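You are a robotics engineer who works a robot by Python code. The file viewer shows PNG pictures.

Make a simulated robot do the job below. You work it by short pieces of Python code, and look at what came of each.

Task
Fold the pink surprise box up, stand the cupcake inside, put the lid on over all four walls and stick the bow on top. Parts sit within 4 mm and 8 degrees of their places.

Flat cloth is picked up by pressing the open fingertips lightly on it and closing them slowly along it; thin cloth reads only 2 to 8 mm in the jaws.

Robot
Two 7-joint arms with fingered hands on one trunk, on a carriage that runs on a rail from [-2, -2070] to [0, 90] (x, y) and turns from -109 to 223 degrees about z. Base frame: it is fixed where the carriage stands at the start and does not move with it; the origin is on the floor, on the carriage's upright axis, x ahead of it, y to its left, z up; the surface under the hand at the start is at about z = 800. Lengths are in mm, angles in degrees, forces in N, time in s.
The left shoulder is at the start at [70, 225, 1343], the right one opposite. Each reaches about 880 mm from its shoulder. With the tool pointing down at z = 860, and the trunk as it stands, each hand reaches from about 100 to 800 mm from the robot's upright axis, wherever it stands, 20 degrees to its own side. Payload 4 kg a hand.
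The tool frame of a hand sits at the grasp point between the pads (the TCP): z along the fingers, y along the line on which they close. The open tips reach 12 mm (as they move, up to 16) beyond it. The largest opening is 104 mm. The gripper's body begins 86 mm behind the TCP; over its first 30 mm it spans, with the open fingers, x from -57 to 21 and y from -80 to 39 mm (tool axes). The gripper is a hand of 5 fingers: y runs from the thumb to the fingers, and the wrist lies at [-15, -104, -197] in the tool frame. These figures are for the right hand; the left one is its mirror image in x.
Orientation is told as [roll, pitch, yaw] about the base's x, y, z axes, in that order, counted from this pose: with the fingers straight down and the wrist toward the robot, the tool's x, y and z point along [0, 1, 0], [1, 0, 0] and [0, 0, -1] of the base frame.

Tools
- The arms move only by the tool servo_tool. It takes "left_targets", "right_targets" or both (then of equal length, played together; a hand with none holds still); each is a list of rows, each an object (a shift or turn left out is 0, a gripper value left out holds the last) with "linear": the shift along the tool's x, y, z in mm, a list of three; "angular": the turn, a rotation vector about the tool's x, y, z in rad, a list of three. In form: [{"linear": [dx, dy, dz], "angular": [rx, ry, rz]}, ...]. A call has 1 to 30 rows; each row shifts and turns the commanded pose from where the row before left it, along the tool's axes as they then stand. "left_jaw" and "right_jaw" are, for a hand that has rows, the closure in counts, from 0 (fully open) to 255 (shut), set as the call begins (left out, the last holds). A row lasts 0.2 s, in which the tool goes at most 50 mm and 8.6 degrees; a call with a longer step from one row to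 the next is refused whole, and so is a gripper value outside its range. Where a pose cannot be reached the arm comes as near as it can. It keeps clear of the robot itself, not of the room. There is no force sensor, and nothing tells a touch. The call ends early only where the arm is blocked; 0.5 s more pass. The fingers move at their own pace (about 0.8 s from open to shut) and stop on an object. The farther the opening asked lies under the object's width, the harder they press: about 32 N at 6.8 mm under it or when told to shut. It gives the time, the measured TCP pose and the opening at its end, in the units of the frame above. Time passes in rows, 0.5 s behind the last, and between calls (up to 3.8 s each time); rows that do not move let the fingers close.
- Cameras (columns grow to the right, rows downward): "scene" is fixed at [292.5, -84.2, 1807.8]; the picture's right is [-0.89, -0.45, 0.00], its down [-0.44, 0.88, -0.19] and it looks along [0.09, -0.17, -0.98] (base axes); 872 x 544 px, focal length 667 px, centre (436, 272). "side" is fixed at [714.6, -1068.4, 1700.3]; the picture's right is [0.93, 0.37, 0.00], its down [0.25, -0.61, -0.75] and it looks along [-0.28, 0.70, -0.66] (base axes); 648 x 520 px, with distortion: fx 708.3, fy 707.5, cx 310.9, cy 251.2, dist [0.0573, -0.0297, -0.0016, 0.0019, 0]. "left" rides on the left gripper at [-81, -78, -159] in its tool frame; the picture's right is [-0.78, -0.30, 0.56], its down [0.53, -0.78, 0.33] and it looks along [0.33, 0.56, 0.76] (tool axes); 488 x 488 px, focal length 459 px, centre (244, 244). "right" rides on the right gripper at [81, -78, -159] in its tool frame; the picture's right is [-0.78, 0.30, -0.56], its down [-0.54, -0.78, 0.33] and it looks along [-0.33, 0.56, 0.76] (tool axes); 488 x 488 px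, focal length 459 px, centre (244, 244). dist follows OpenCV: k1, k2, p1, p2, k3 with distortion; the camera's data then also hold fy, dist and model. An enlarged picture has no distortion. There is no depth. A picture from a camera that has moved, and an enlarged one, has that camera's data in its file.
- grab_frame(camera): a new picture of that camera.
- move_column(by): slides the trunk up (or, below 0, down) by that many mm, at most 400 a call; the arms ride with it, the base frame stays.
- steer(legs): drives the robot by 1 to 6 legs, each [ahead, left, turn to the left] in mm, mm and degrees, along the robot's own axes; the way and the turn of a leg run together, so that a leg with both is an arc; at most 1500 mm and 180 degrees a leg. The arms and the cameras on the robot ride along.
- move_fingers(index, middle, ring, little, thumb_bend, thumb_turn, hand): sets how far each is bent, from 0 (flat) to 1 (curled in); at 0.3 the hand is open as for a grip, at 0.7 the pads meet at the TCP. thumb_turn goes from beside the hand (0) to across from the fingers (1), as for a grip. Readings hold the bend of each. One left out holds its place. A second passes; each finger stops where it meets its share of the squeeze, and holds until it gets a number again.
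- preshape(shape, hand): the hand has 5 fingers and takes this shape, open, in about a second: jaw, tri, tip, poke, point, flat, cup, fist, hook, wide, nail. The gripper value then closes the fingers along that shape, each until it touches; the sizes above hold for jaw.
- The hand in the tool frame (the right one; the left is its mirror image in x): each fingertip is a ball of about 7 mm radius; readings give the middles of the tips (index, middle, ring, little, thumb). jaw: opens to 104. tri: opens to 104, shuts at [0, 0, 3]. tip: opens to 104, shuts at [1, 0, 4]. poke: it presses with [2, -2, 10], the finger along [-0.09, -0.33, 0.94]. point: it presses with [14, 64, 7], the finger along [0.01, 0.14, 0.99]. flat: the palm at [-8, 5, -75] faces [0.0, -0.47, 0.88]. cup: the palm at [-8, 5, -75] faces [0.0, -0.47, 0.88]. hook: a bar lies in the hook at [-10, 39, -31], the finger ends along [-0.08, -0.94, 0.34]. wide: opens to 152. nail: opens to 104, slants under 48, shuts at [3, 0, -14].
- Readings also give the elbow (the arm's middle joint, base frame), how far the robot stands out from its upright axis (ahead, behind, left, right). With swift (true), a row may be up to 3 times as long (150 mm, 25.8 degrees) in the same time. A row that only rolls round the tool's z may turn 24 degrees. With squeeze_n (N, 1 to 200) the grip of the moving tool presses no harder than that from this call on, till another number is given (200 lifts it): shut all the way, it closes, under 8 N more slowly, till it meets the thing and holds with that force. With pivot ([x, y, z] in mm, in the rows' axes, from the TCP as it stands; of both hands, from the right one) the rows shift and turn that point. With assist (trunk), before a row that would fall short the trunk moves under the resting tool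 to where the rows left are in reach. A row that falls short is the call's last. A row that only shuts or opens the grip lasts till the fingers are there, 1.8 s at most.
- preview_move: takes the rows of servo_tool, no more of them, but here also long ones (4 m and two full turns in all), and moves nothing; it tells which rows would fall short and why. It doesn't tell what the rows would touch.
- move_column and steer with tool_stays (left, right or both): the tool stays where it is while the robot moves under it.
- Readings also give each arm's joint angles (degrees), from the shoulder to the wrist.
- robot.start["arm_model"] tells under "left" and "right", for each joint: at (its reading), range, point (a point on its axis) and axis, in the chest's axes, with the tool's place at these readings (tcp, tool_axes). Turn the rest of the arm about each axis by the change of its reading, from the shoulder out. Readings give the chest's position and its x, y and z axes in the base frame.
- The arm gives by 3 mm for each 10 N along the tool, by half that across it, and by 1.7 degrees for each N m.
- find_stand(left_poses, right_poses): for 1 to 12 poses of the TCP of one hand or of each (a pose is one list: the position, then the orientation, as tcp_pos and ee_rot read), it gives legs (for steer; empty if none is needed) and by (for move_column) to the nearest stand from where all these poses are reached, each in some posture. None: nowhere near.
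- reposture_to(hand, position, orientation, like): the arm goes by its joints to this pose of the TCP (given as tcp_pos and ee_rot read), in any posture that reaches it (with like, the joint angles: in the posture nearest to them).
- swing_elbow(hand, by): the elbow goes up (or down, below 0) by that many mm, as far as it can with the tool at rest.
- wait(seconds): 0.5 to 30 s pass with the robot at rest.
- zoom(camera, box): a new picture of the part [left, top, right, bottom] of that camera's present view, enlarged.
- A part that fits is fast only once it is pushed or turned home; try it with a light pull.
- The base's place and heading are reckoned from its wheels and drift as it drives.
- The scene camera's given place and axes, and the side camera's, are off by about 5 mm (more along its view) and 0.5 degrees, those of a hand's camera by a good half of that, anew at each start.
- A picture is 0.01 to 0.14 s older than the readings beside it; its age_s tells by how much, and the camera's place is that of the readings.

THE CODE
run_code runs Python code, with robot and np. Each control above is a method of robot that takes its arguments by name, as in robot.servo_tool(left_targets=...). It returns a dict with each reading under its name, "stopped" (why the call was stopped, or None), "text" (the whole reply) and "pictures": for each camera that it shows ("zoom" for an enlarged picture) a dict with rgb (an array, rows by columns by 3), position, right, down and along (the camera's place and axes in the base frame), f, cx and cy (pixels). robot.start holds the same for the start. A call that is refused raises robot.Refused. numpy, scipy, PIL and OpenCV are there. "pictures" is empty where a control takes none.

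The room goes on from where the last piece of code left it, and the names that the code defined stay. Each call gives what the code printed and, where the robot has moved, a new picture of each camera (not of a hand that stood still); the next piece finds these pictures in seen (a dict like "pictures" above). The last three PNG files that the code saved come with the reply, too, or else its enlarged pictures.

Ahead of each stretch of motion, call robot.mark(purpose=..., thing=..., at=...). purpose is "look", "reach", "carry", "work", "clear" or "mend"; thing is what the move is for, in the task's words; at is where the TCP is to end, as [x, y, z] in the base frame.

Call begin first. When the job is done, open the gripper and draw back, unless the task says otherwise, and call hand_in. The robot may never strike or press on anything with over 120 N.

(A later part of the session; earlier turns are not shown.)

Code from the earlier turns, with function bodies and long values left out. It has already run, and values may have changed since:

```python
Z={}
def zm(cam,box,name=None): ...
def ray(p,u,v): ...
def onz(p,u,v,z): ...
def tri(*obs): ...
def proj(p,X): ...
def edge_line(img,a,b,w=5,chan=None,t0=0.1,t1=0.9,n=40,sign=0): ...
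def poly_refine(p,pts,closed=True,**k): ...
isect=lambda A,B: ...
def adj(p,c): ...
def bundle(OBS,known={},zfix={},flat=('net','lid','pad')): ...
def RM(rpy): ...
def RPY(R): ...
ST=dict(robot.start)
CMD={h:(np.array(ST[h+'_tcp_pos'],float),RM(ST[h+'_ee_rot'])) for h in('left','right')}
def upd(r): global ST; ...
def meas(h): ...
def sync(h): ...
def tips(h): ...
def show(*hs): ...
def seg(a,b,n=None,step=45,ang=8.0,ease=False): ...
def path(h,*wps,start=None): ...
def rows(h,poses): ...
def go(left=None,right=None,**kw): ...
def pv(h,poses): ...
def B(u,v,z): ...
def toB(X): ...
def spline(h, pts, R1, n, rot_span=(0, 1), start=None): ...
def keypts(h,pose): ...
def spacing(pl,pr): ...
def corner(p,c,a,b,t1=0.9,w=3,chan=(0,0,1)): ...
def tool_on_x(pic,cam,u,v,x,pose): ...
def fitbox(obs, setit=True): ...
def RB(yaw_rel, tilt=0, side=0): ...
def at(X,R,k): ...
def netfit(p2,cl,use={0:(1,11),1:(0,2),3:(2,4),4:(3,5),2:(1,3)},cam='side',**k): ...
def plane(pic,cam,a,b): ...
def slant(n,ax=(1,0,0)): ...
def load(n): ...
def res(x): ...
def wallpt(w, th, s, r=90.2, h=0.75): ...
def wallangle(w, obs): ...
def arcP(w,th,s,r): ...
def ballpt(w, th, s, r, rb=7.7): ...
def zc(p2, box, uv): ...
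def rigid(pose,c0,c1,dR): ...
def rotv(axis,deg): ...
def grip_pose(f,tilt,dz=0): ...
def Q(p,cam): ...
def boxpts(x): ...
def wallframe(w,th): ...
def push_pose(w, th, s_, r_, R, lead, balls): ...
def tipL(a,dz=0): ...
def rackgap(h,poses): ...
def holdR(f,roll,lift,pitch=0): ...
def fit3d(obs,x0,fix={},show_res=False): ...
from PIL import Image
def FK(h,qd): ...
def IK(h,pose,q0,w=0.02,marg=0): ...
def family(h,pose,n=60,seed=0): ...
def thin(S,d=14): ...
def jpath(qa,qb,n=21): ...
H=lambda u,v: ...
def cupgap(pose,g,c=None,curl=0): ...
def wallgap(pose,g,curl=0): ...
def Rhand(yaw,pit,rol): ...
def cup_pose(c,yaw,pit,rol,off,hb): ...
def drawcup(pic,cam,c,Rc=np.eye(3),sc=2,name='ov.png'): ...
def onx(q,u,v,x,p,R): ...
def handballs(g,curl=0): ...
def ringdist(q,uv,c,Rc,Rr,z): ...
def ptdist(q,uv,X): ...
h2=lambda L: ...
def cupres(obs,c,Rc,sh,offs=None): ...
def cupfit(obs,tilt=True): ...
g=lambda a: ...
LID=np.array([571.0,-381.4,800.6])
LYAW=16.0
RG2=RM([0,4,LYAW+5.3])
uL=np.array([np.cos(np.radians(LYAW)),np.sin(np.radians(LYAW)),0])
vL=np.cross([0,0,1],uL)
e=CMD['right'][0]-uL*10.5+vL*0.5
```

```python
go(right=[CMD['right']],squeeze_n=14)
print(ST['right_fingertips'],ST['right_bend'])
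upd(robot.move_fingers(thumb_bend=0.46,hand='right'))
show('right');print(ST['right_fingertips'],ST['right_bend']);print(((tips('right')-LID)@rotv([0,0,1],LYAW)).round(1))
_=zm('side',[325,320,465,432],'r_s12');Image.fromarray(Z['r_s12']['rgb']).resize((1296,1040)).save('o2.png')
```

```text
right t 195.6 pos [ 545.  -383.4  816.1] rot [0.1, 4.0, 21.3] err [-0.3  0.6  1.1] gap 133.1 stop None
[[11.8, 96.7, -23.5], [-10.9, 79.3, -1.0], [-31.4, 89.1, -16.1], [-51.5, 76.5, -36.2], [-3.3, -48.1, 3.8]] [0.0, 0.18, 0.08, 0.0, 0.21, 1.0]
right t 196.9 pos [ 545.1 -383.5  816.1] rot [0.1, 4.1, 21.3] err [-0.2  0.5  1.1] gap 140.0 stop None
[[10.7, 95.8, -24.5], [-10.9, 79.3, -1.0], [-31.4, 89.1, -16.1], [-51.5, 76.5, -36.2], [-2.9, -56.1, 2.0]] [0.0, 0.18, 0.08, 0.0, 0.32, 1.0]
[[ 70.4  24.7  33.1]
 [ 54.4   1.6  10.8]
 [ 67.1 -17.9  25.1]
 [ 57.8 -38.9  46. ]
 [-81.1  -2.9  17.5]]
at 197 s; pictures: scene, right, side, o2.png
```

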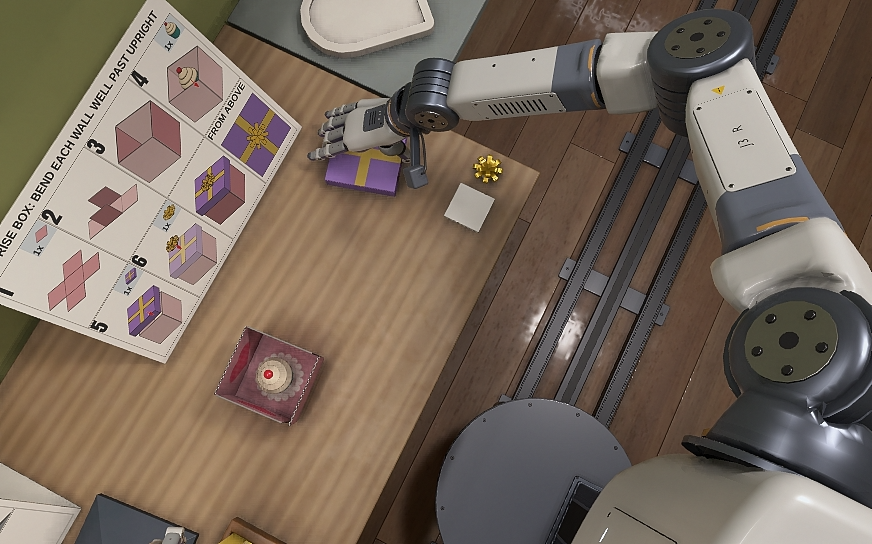

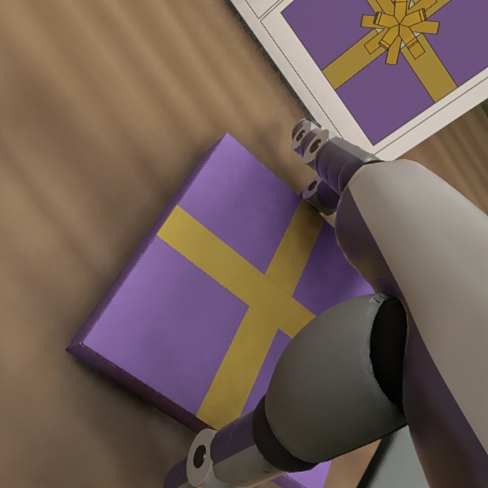

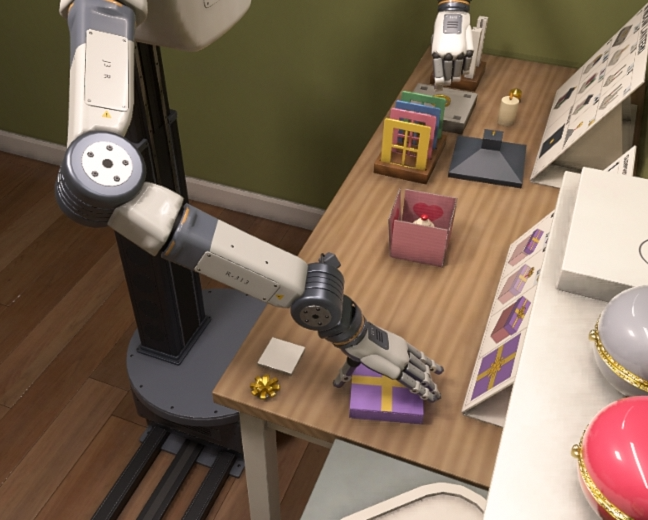

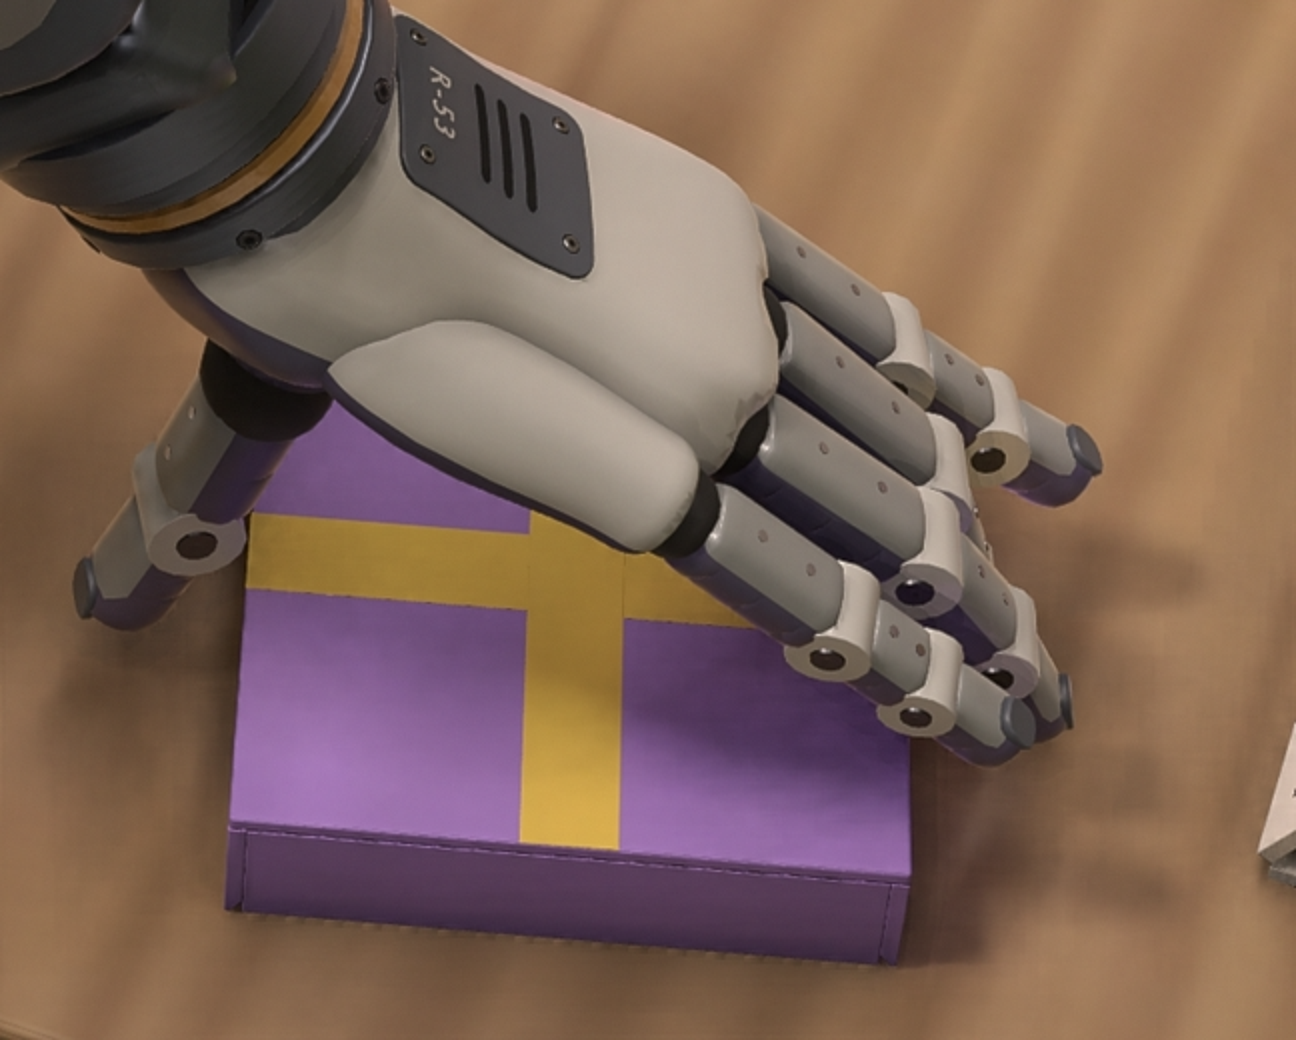

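```python
go(right=[CMD['right']]*2,squeeze_n=32)
print(ST['right_fingertips'],ST['right_bend']);print(((tips('right')-LID)@rotv([0,0,1],LYAW)).round(1))
_=zm('side',[325,320,465,432],'r_s13');Image.fromarray(Z['r_s13']['rgb']).resize((1296,1040)).save('o2.png')
```

```text
right t 197.9 pos [ 545.2 -383.4  816.2] rot [0.1, 4.0, 21.3] err [-0.1  0.6  1.2] gap 137.4 stop None
[[11.3, 97.1, -24.8], [-9.8, 79.4, -0.6], [-31.4, 89.1, -16.1], [-51.4, 72.9, -33.2], [3.8, -53.0, 3.1]] [0.0, 0.18, 0.08, 0.05, 0.19, 1.0]
[[ 71.8  25.5  33.6]
 [ 54.5   2.7  10.6]
 [ 67.2 -17.8  25.4]
 [ 54.1 -39.1  43.5]
 [-78.6   4.1  16.2]]
at 198 s; pictures: scene, side, o2.png
```

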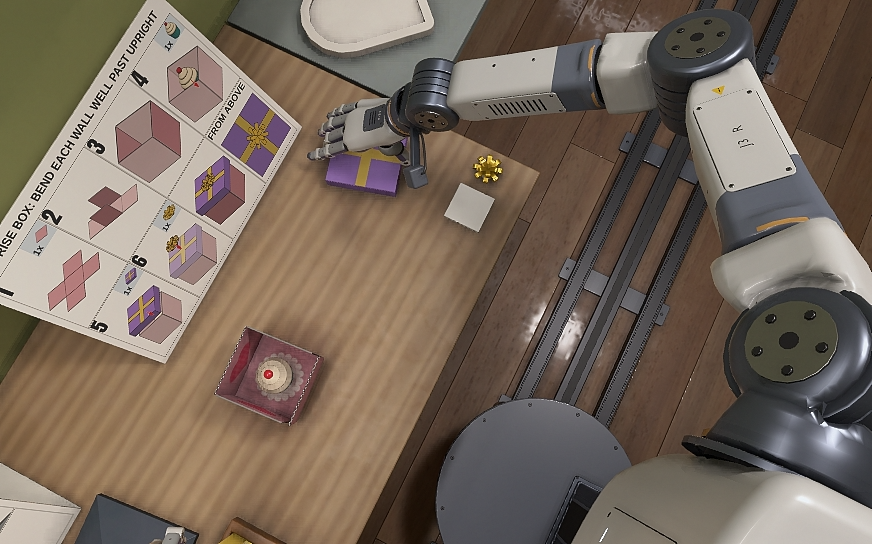

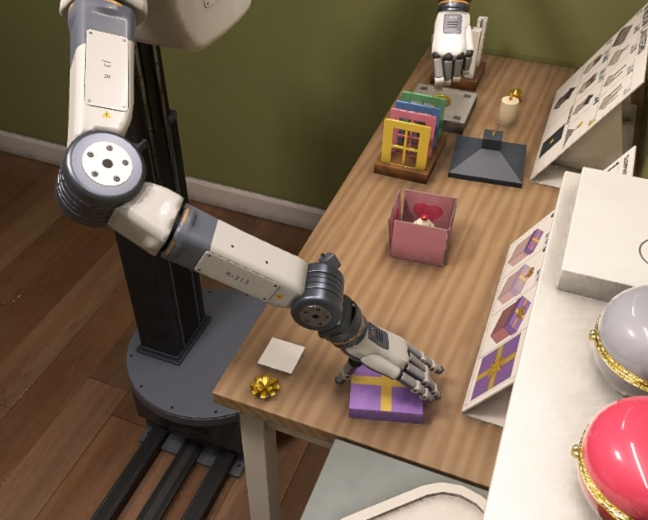

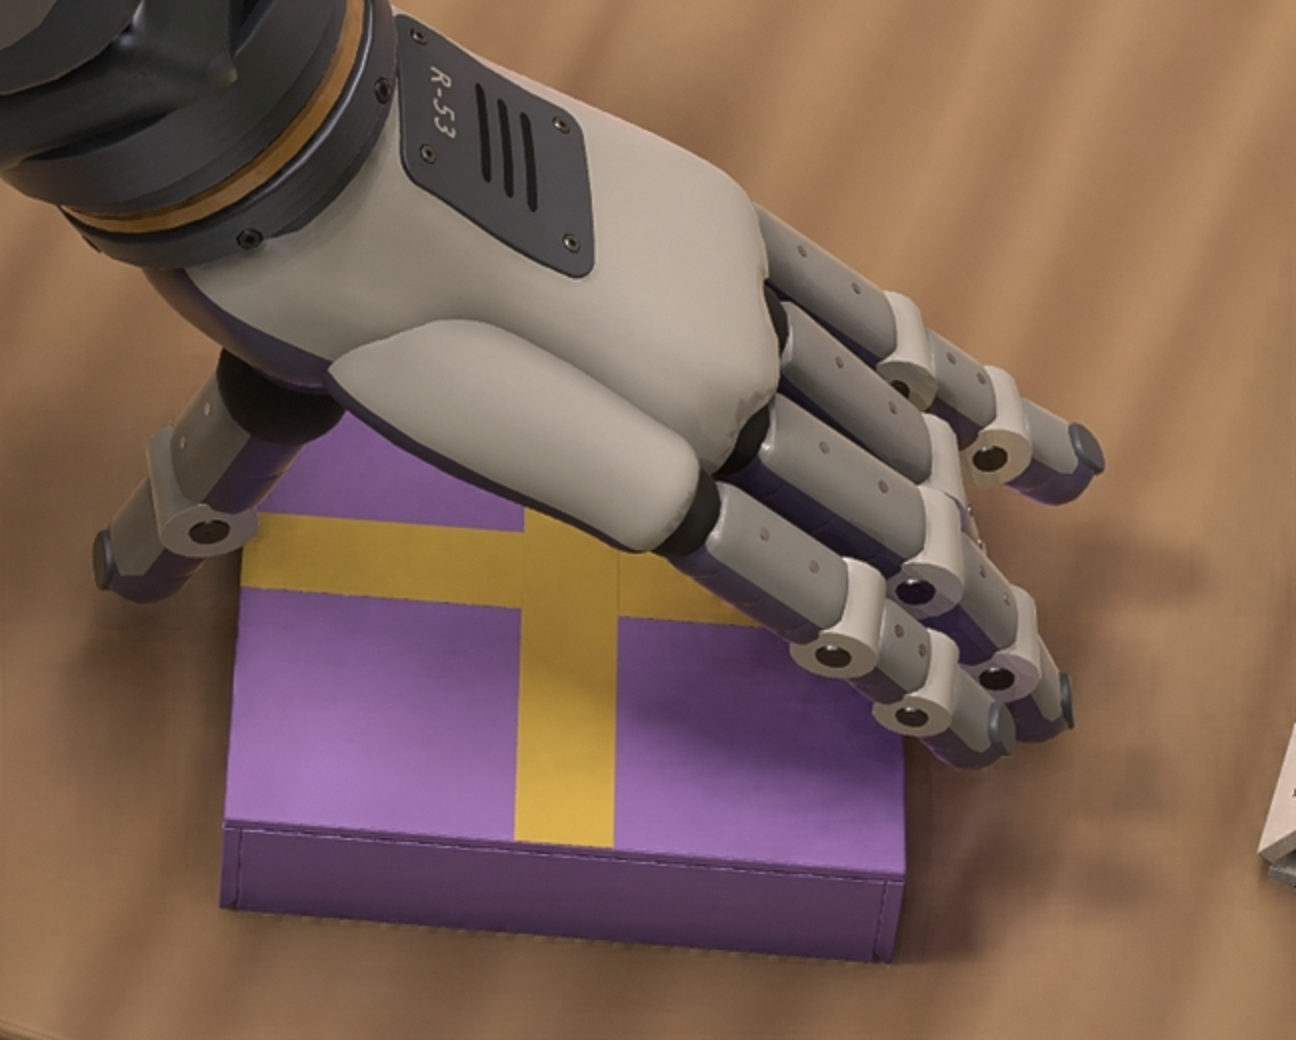

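```python
up_=CMD['right'][0]+[0,0,31]+uL*1.5
robot.mark(purpose='mend',thing='lid',at=[float(x) for x in up_])
go(right=path('right',(up_,RG2,dict(n=3,ease=True))))
go(right=[CMD['right']],right_jaw=134)
print(ST['right_shape'],ST['right_fingertips'],ST['right_bend'])
_=zm('side',[315,300,455,412],'r_s14');Image.fromarray(Z['r_s14']['rgb']).resize((1296,1040)).save('o2.png')
```

```text
right t 199.0 pos [ 547.7 -384.8  846.6] rot [0.1, 4.0, 21.2] err [ 0.9 -1.2  0.6] gap 138.2 stop None
right t 201.3 pos [ 548.4 -383.2  846.5] rot [0.1, 4.1, 21.3] err [1.6 0.4 0.5] gap 71.6 stop None
wide [[6.2, 42.6, 4.3], [-11.1, 42.8, 4.4], [-26.1, 43.6, -0.3], [-43.1, 46.6, -13.3], [-0.3, -45.7, 3.1]] [0.42, 0.42, 0.42, 0.42, 0.43, 0.99]
at 201 s; pictures: scene, right, side, o2.png
```

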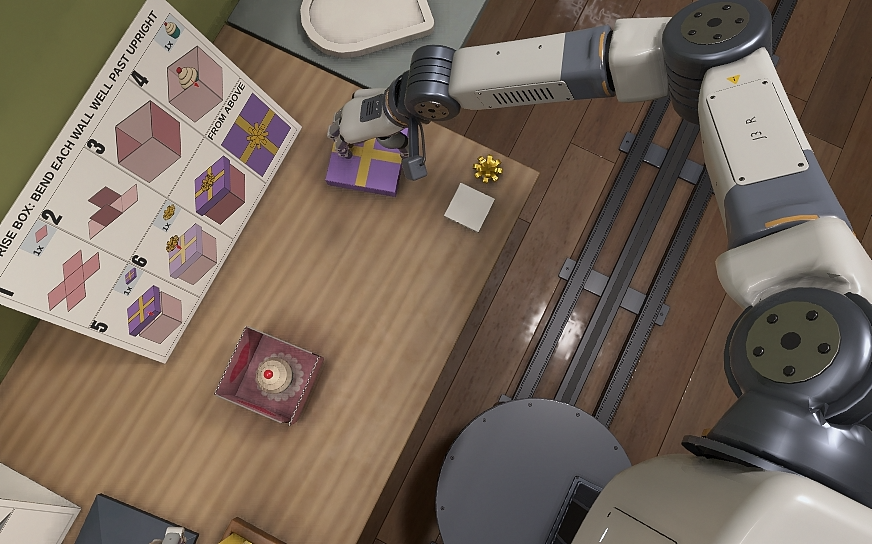

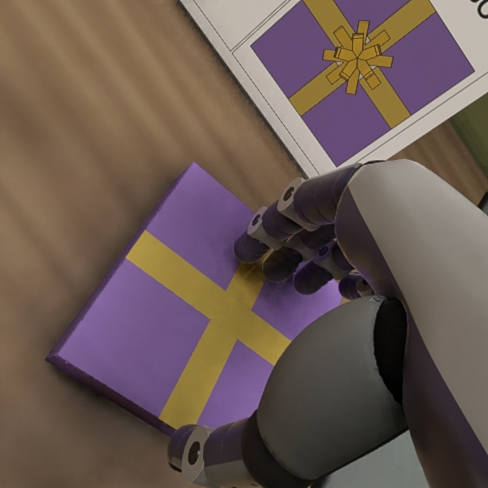

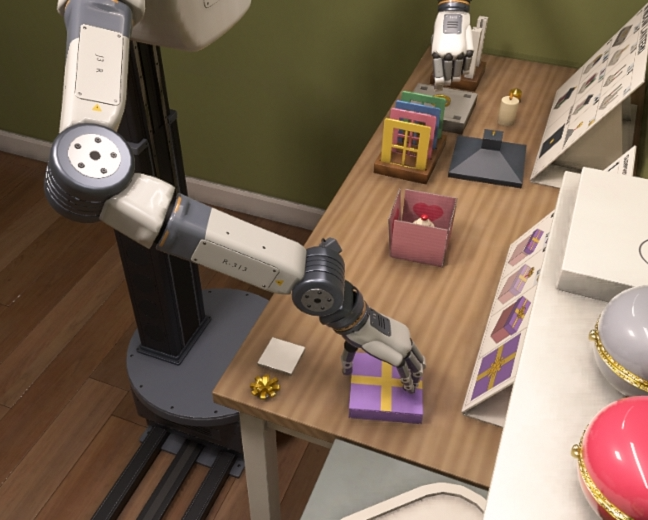

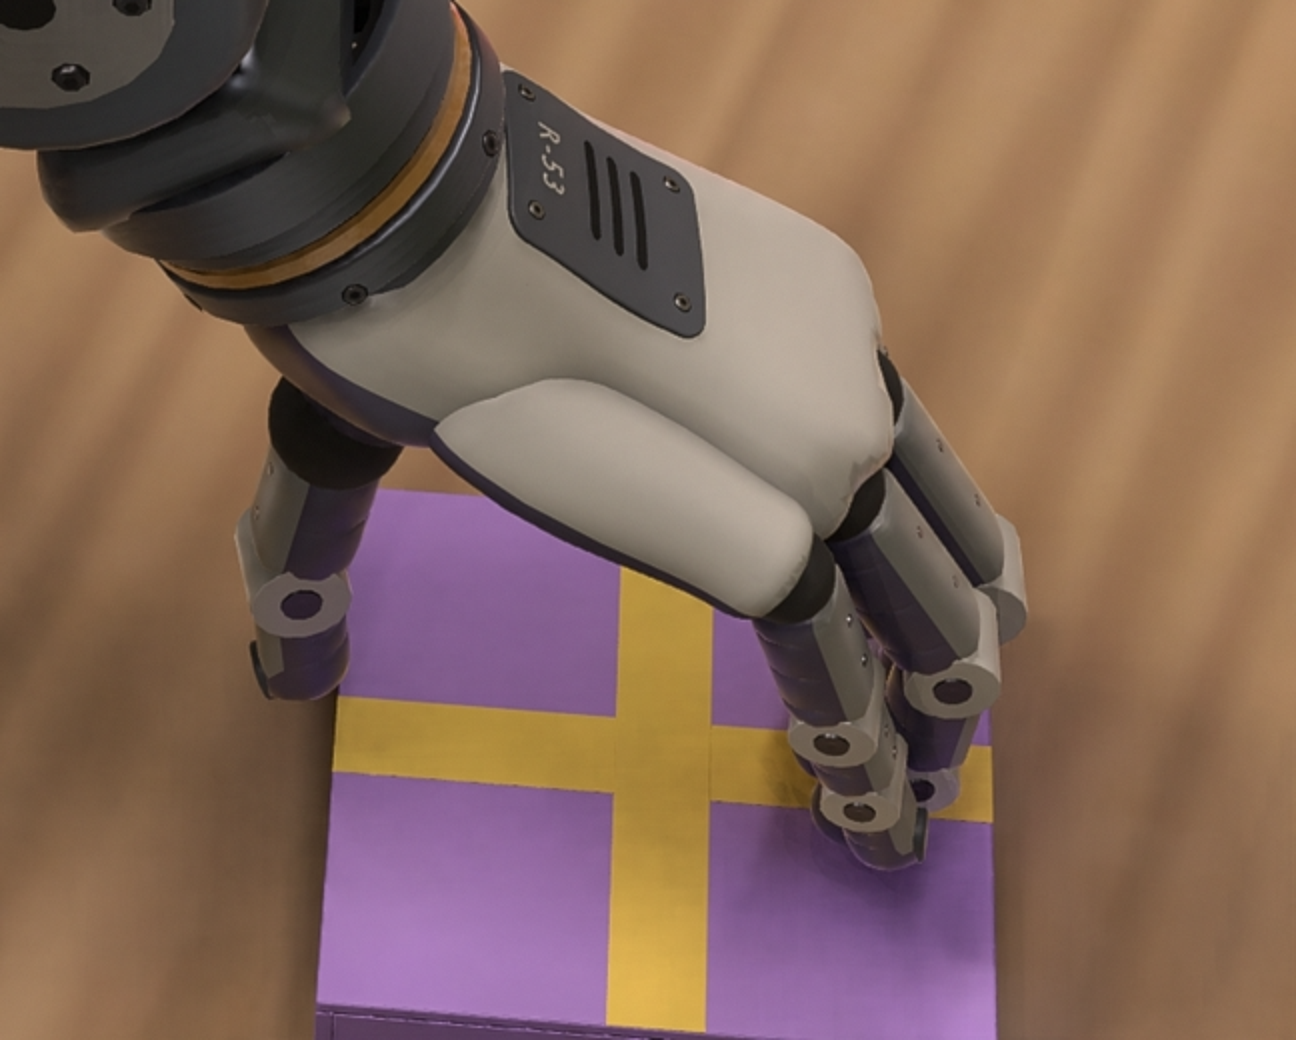

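```python
upd(robot.move_fingers(index=0.06,middle=0.11,ring=0.08,little=0.08,hand='right'))
print(ST['right_shape'],ST['right_fingertips'],ST['right_bend'])
_=zm('side',[325,315,465,427],'r_s15');Image.fromarray(Z['r_s15']['rgb']).resize((1296,1040)).save('o2.png')
_=zm('scene',[280,105,430,199],'r_c15');Image.fromarray(Z['r_c15']['rgb']).resize((1744,1088)).save('o1.png')
```

```text
fingers [[11.4, 90.2, -16.8], [-11.1, 87.1, -4.8], [-31.0, 87.7, -14.6], [-45.9, 59.0, -21.3], [-0.3, -45.7, 3.1]] [0.05, 0.13, 0.09, 0.26, 0.34, 1.0]
at 203 s; pictures: scene, right, side, o2.png, o1.png
```

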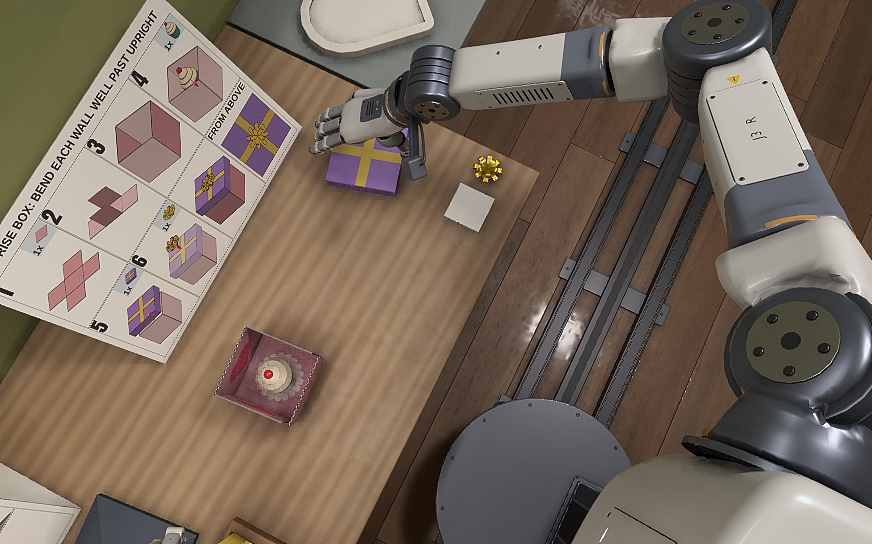

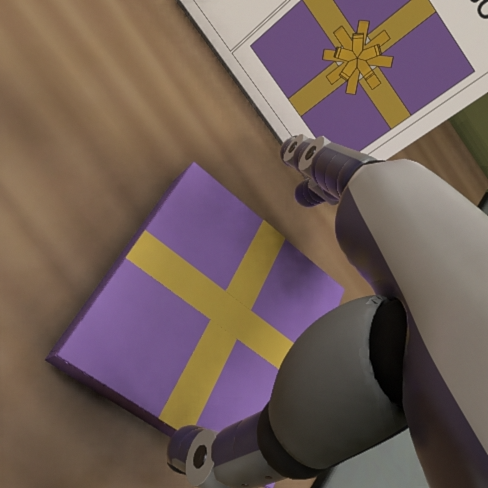

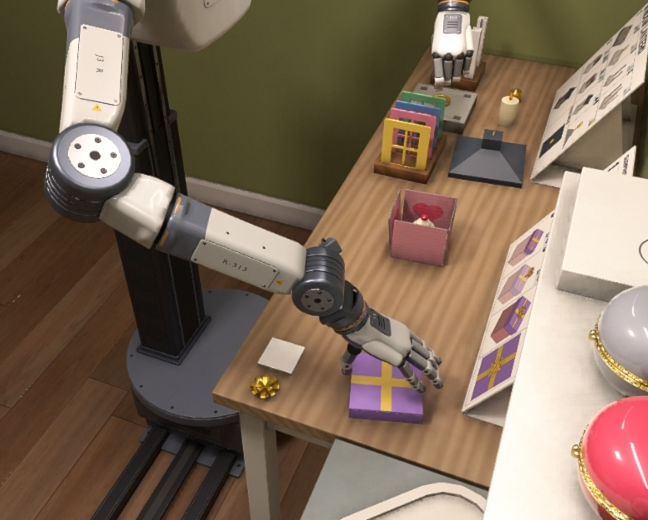

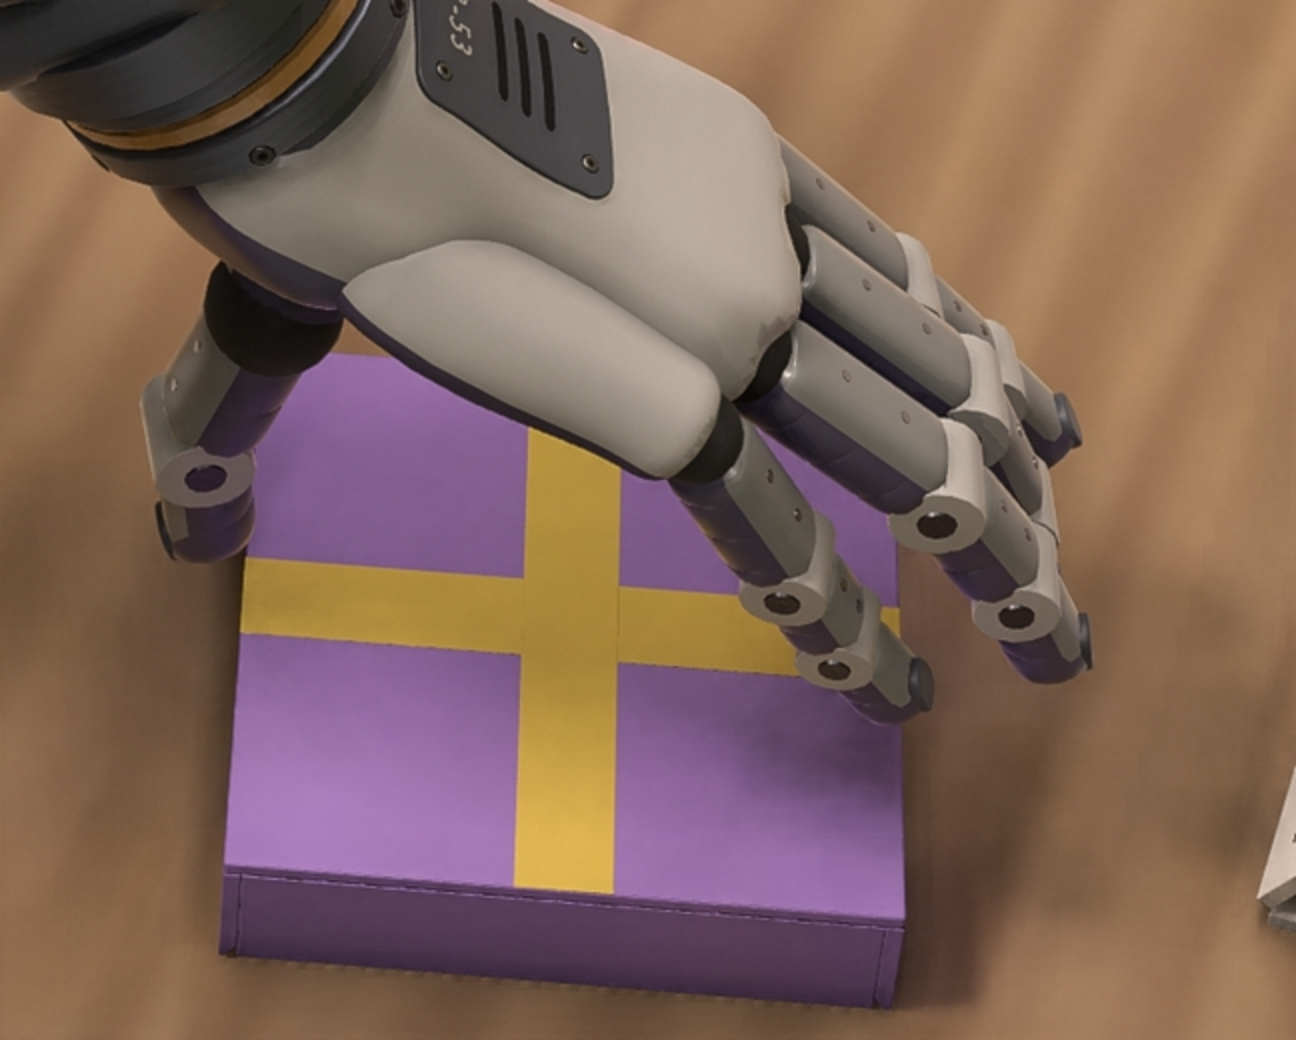

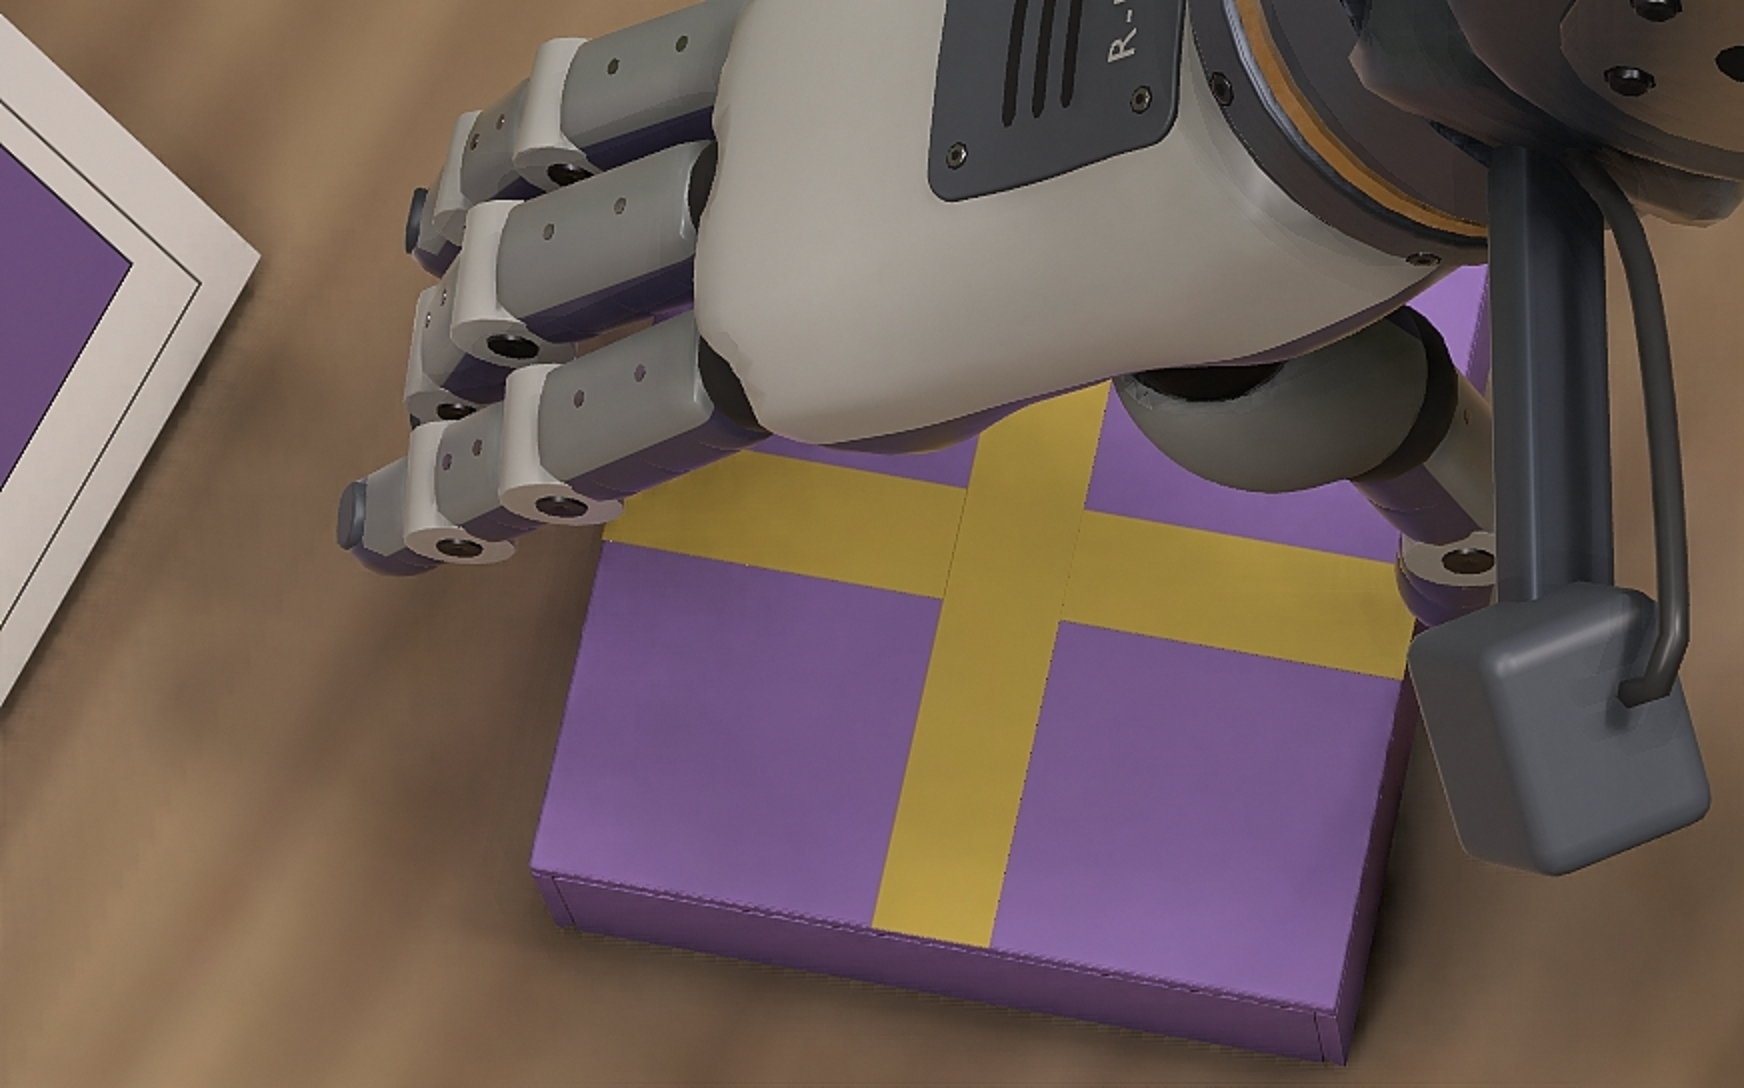

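```python
qs=Q(Z['r_s15'],'side');qc=Q(Z['r_c15'],'scene')
LC=np.array([onz(qs,906/2,917/2,825.1),onz(qs,225/2,865/2,825.1),onz(qc,1336/2,1010/2,825.1),onz(qc,531/2,866/2,825.1)]);print(LC.round(1))
d=LC[0]-LC[1]+LC[3]-LC[2];d2=LC[3]-LC[0]+LC[2]-LC[1];LYAW=(np.degrees(np.arctan2(d[1],d[0]))+np.degrees(np.arctan2(d2[1],d2[0]))-90)/2;LID=np.r_[LC.mean(0)[:2],800.6];print(LID,LYAW)
uL=np.array([np.cos(np.radians(LYAW)),np.sin(np.radians(LYAW)),0]);vL=np.cross([0,0,1],uL)
RG2=RM([0,4,LYAW+5.0])
G2=at(LID+uL*(-54.8-7-3)+[0,0,15.3],RG2,[-0.3,-45.7,3.1]);print(G2[0],CMD['right'][0])
robot.mark(purpose='mend',thing='lid',at=[float(x) for x in G2[0]])
go(right=spline('right',[G2[0]+[0,0,25],G2[0]],RG2,5),squeeze_n=8)
print(ST['right_fingertips'],ST['right_bend']);print(((tips('right')-LID)@rotv([0,0,1],LYAW)).round(1))
_=zm('side',[325,320,465,432],'r_s16');Image.fromarray(Z['r_s16']['rgb']).resize((1296,1040)).save('o2.png')
```

```text
[[ 629.7 -420.6  825.1]
 [ 524.5 -451.4  825.1]
 [ 493.9 -346.   825.1]
 [ 599.2 -315.9  825.1]]
[ 561.8 -383.5  800.6] 16.1819092600551
[ 542.2 -384.7  815.8] [ 546.8 -383.6  846. ]
right t 204.2 pos [ 541.9 -382.6  816.4] rot [0.1, 4.0, 21.3] err [-0.3  2.1  0.6] gap 121.4 stop None
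[[11.4, 90.6, -18.2], [-11.2, 91.4, -5.8], [-30.7, 89.2, -14.9], [-49.1, 65.3, -26.2], [-0.4, -43.5, 3.6]] [0.06, 0.11, 0.07, 0.16, 0.33, 1.0]
[[ 71.4  25.9  27.7]
 [ 73.3   3.4  15.2]
 [ 73.5 -16.2  24.4]
 [ 52.2 -36.6  37.3]
 [-62.3   2.1  15.2]]
at 204 s; pictures: scene, right, side, o2.png
```

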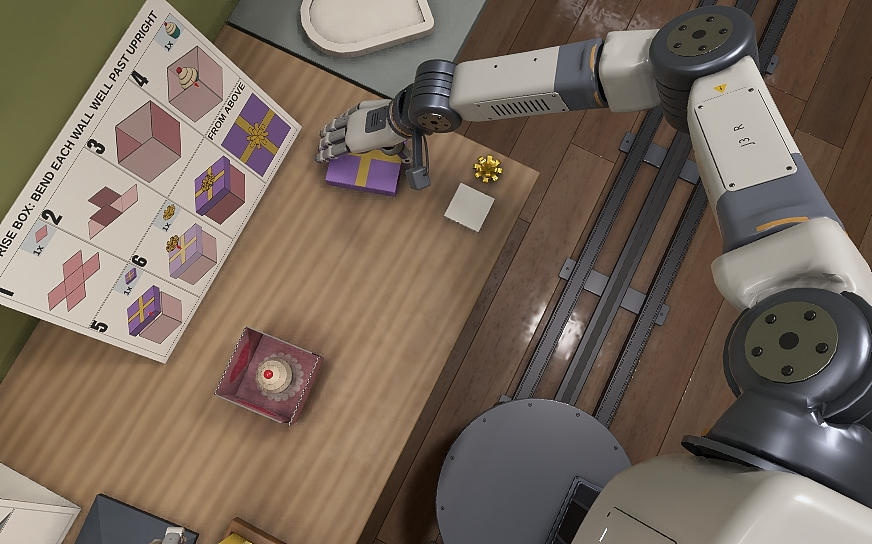

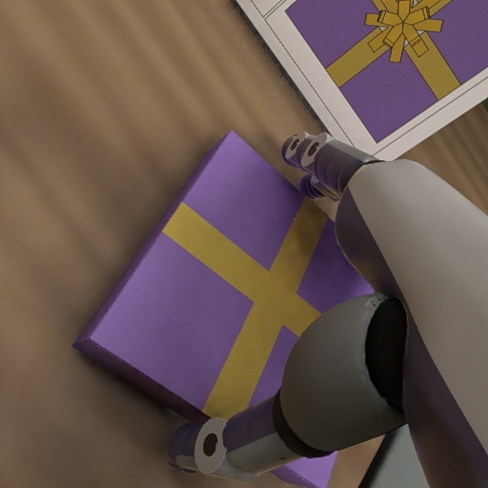

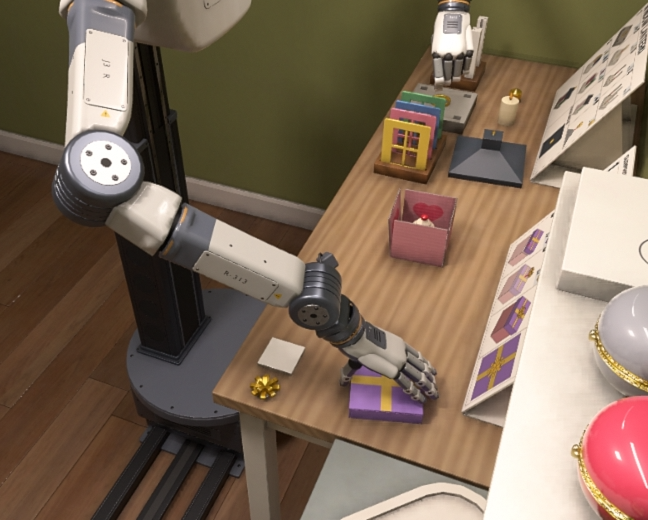

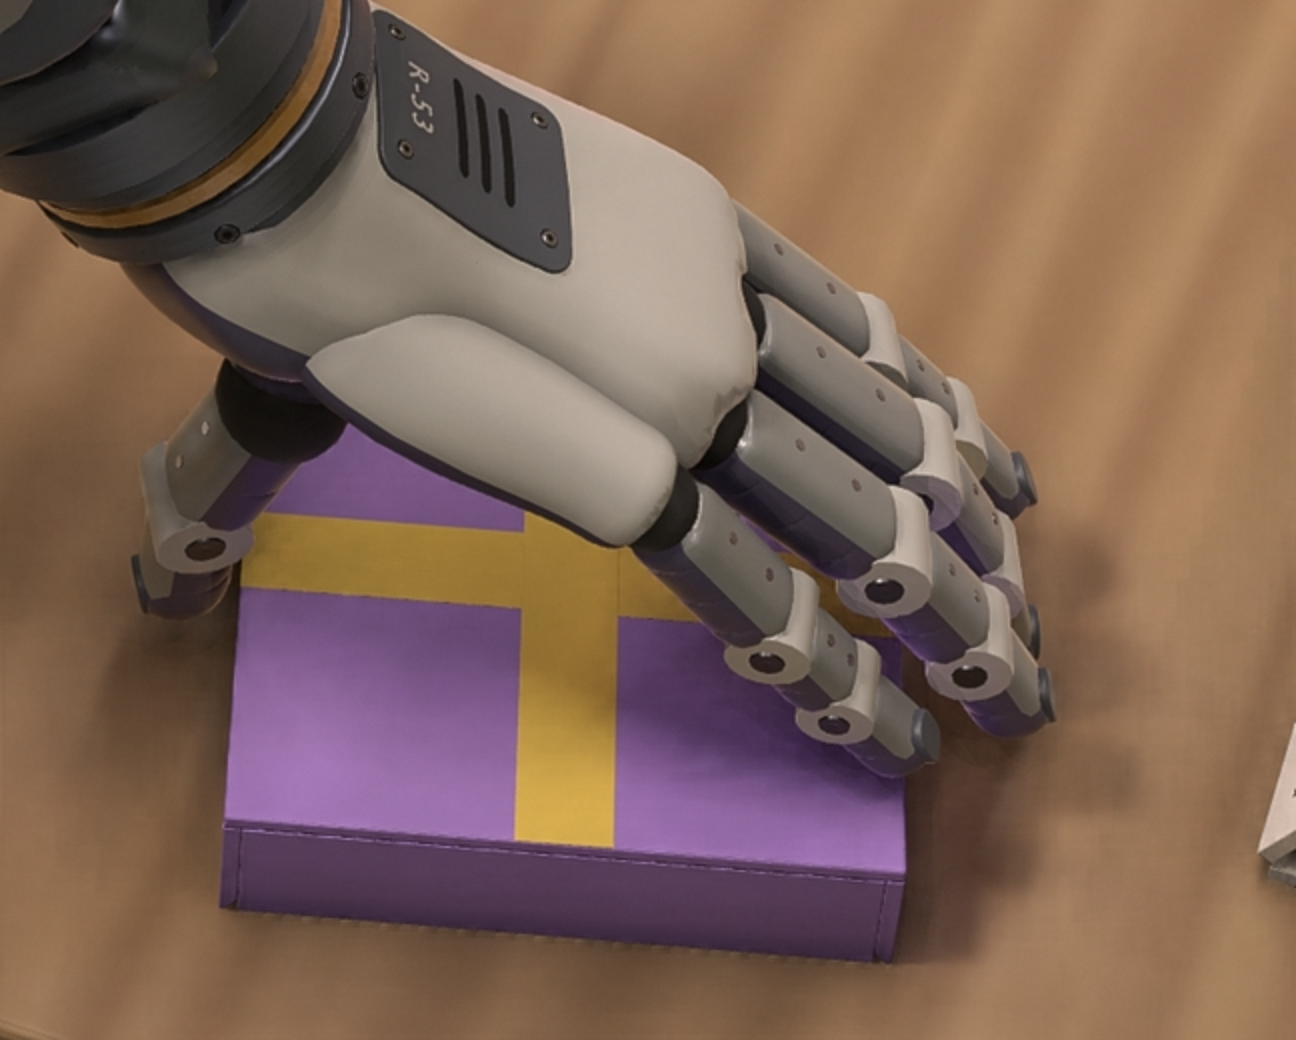

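```python
upd(robot.move_fingers(middle=0.27,hand='right'))
show('right');print(ST['right_fingertips'],ST['right_bend']);print(((tips('right')-LID)@rotv([0,0,1],LYAW)).round(1))
_=zm('side',[325,320,465,432],'r_s17');Image.fromarray(Z['r_s17']['rgb']).resize((1296,1040)).save('o2.png')
_=zm('right',[140,160,400,488],'r_r17');Image.fromarray(Z['r_r17']['rgb']).resize((976,976)).save('o1.png')
```

```text
right t 205.5 pos [ 542.1 -382.6  816.8] rot [0.1, 3.9, 21.4] err [-0.1  2.1  1. ] gap 123.6 stop None
[[11.4, 90.6, -18.2], [-12.2, 75.9, 0.9], [-30.7, 89.2, -14.9], [-48.5, 66.7, -26.0], [0.3, -45.7, 1.9]] [0.06, 0.2, 0.07, 0.15, 0.09, 1.0]
[[ 71.5  26.   28.2]
 [ 57.7   1.1  10.1]
 [ 73.7 -16.1  24.9]
 [ 53.7 -35.8  37.5]
 [-64.3   2.5  17.4]]
at 206 s; pictures: scene, side, o2.png, o1.png
```

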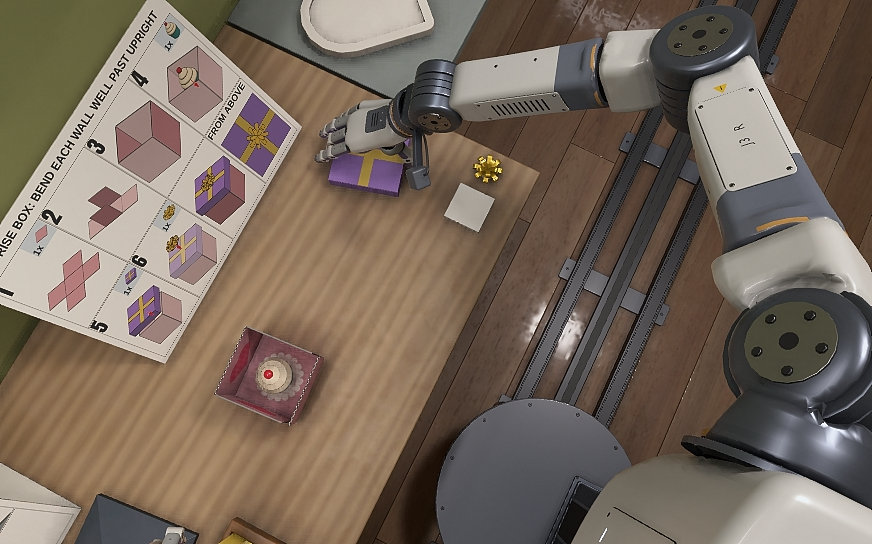

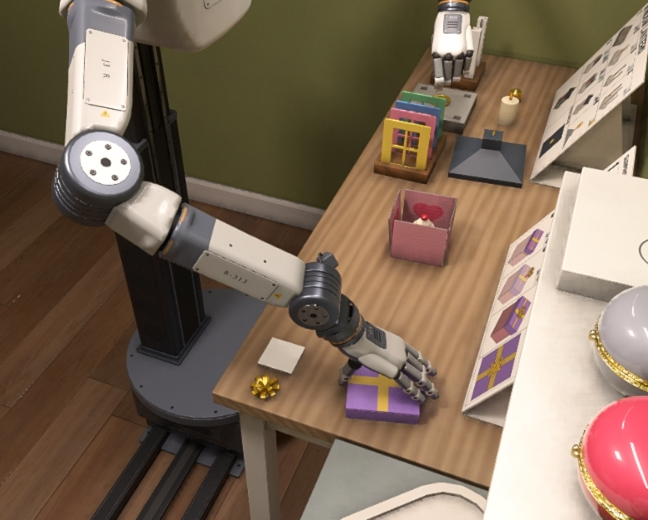

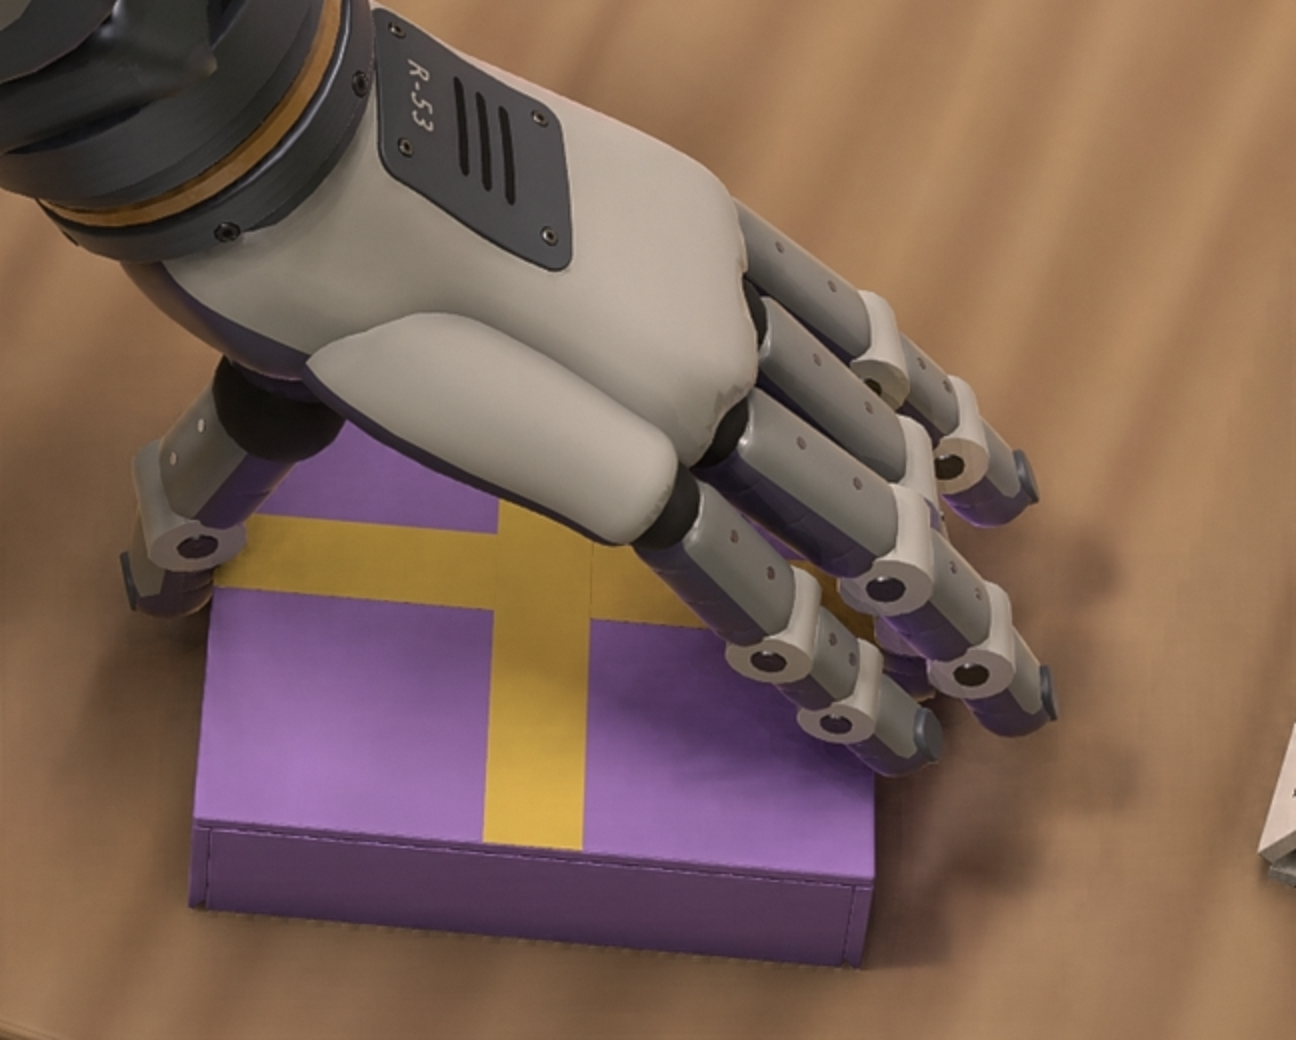

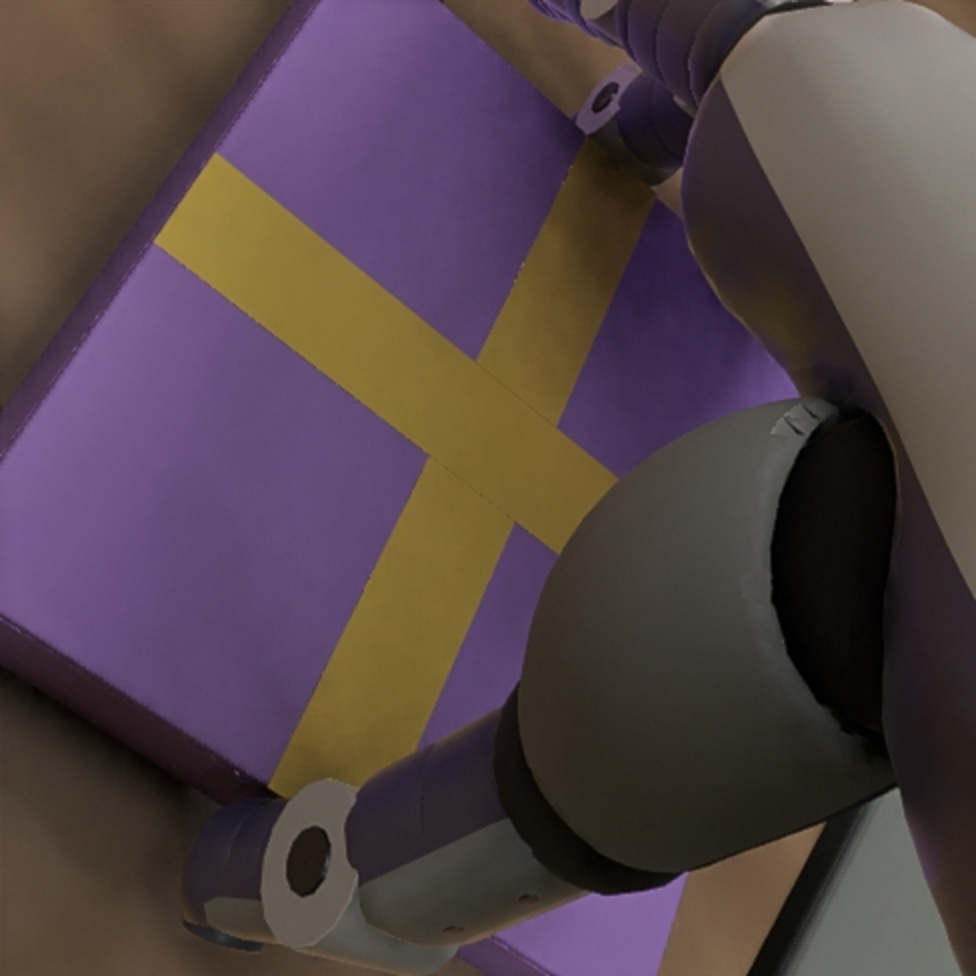

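```python
robot.mark(purpose='carry',thing='lid',at=[505,-22,884])
p0=CMD['right'][0]
go(right=[(p0+[0,0,z],RG2) for z in (2,5,8,9.5)])
print(ST['right_fingertips'],ST['right_bend'])
_=zm('side',[325,315,465,427],'r_s18');Image.fromarray(Z['r_s18']['rgb']).resize((1296,1040)).save('o2.png')
_=zm('right',[140,160,400,488],'r_r18');Image.fromarray(Z['r_r18']['rgb']).resize((976,976)).save('o1.png')
```

```text
right t 206.6 pos [ 542.5 -382.9  824.8] rot [0.1, 4.1, 21.3] err [ 0.3  1.8 -0.5] gap 124.2 stop None
[[11.4, 90.6, -18.2], [-12.0, 75.6, 1.2], [-30.7, 89.2, -14.9], [-48.5, 66.7, -26.0], [-0.6, -46.7, 2.2]] [0.06, 0.21, 0.07, 0.15, 0.09, 1.0]
at 207 s; pictures: scene, right, side, o2.png, o1.png
```

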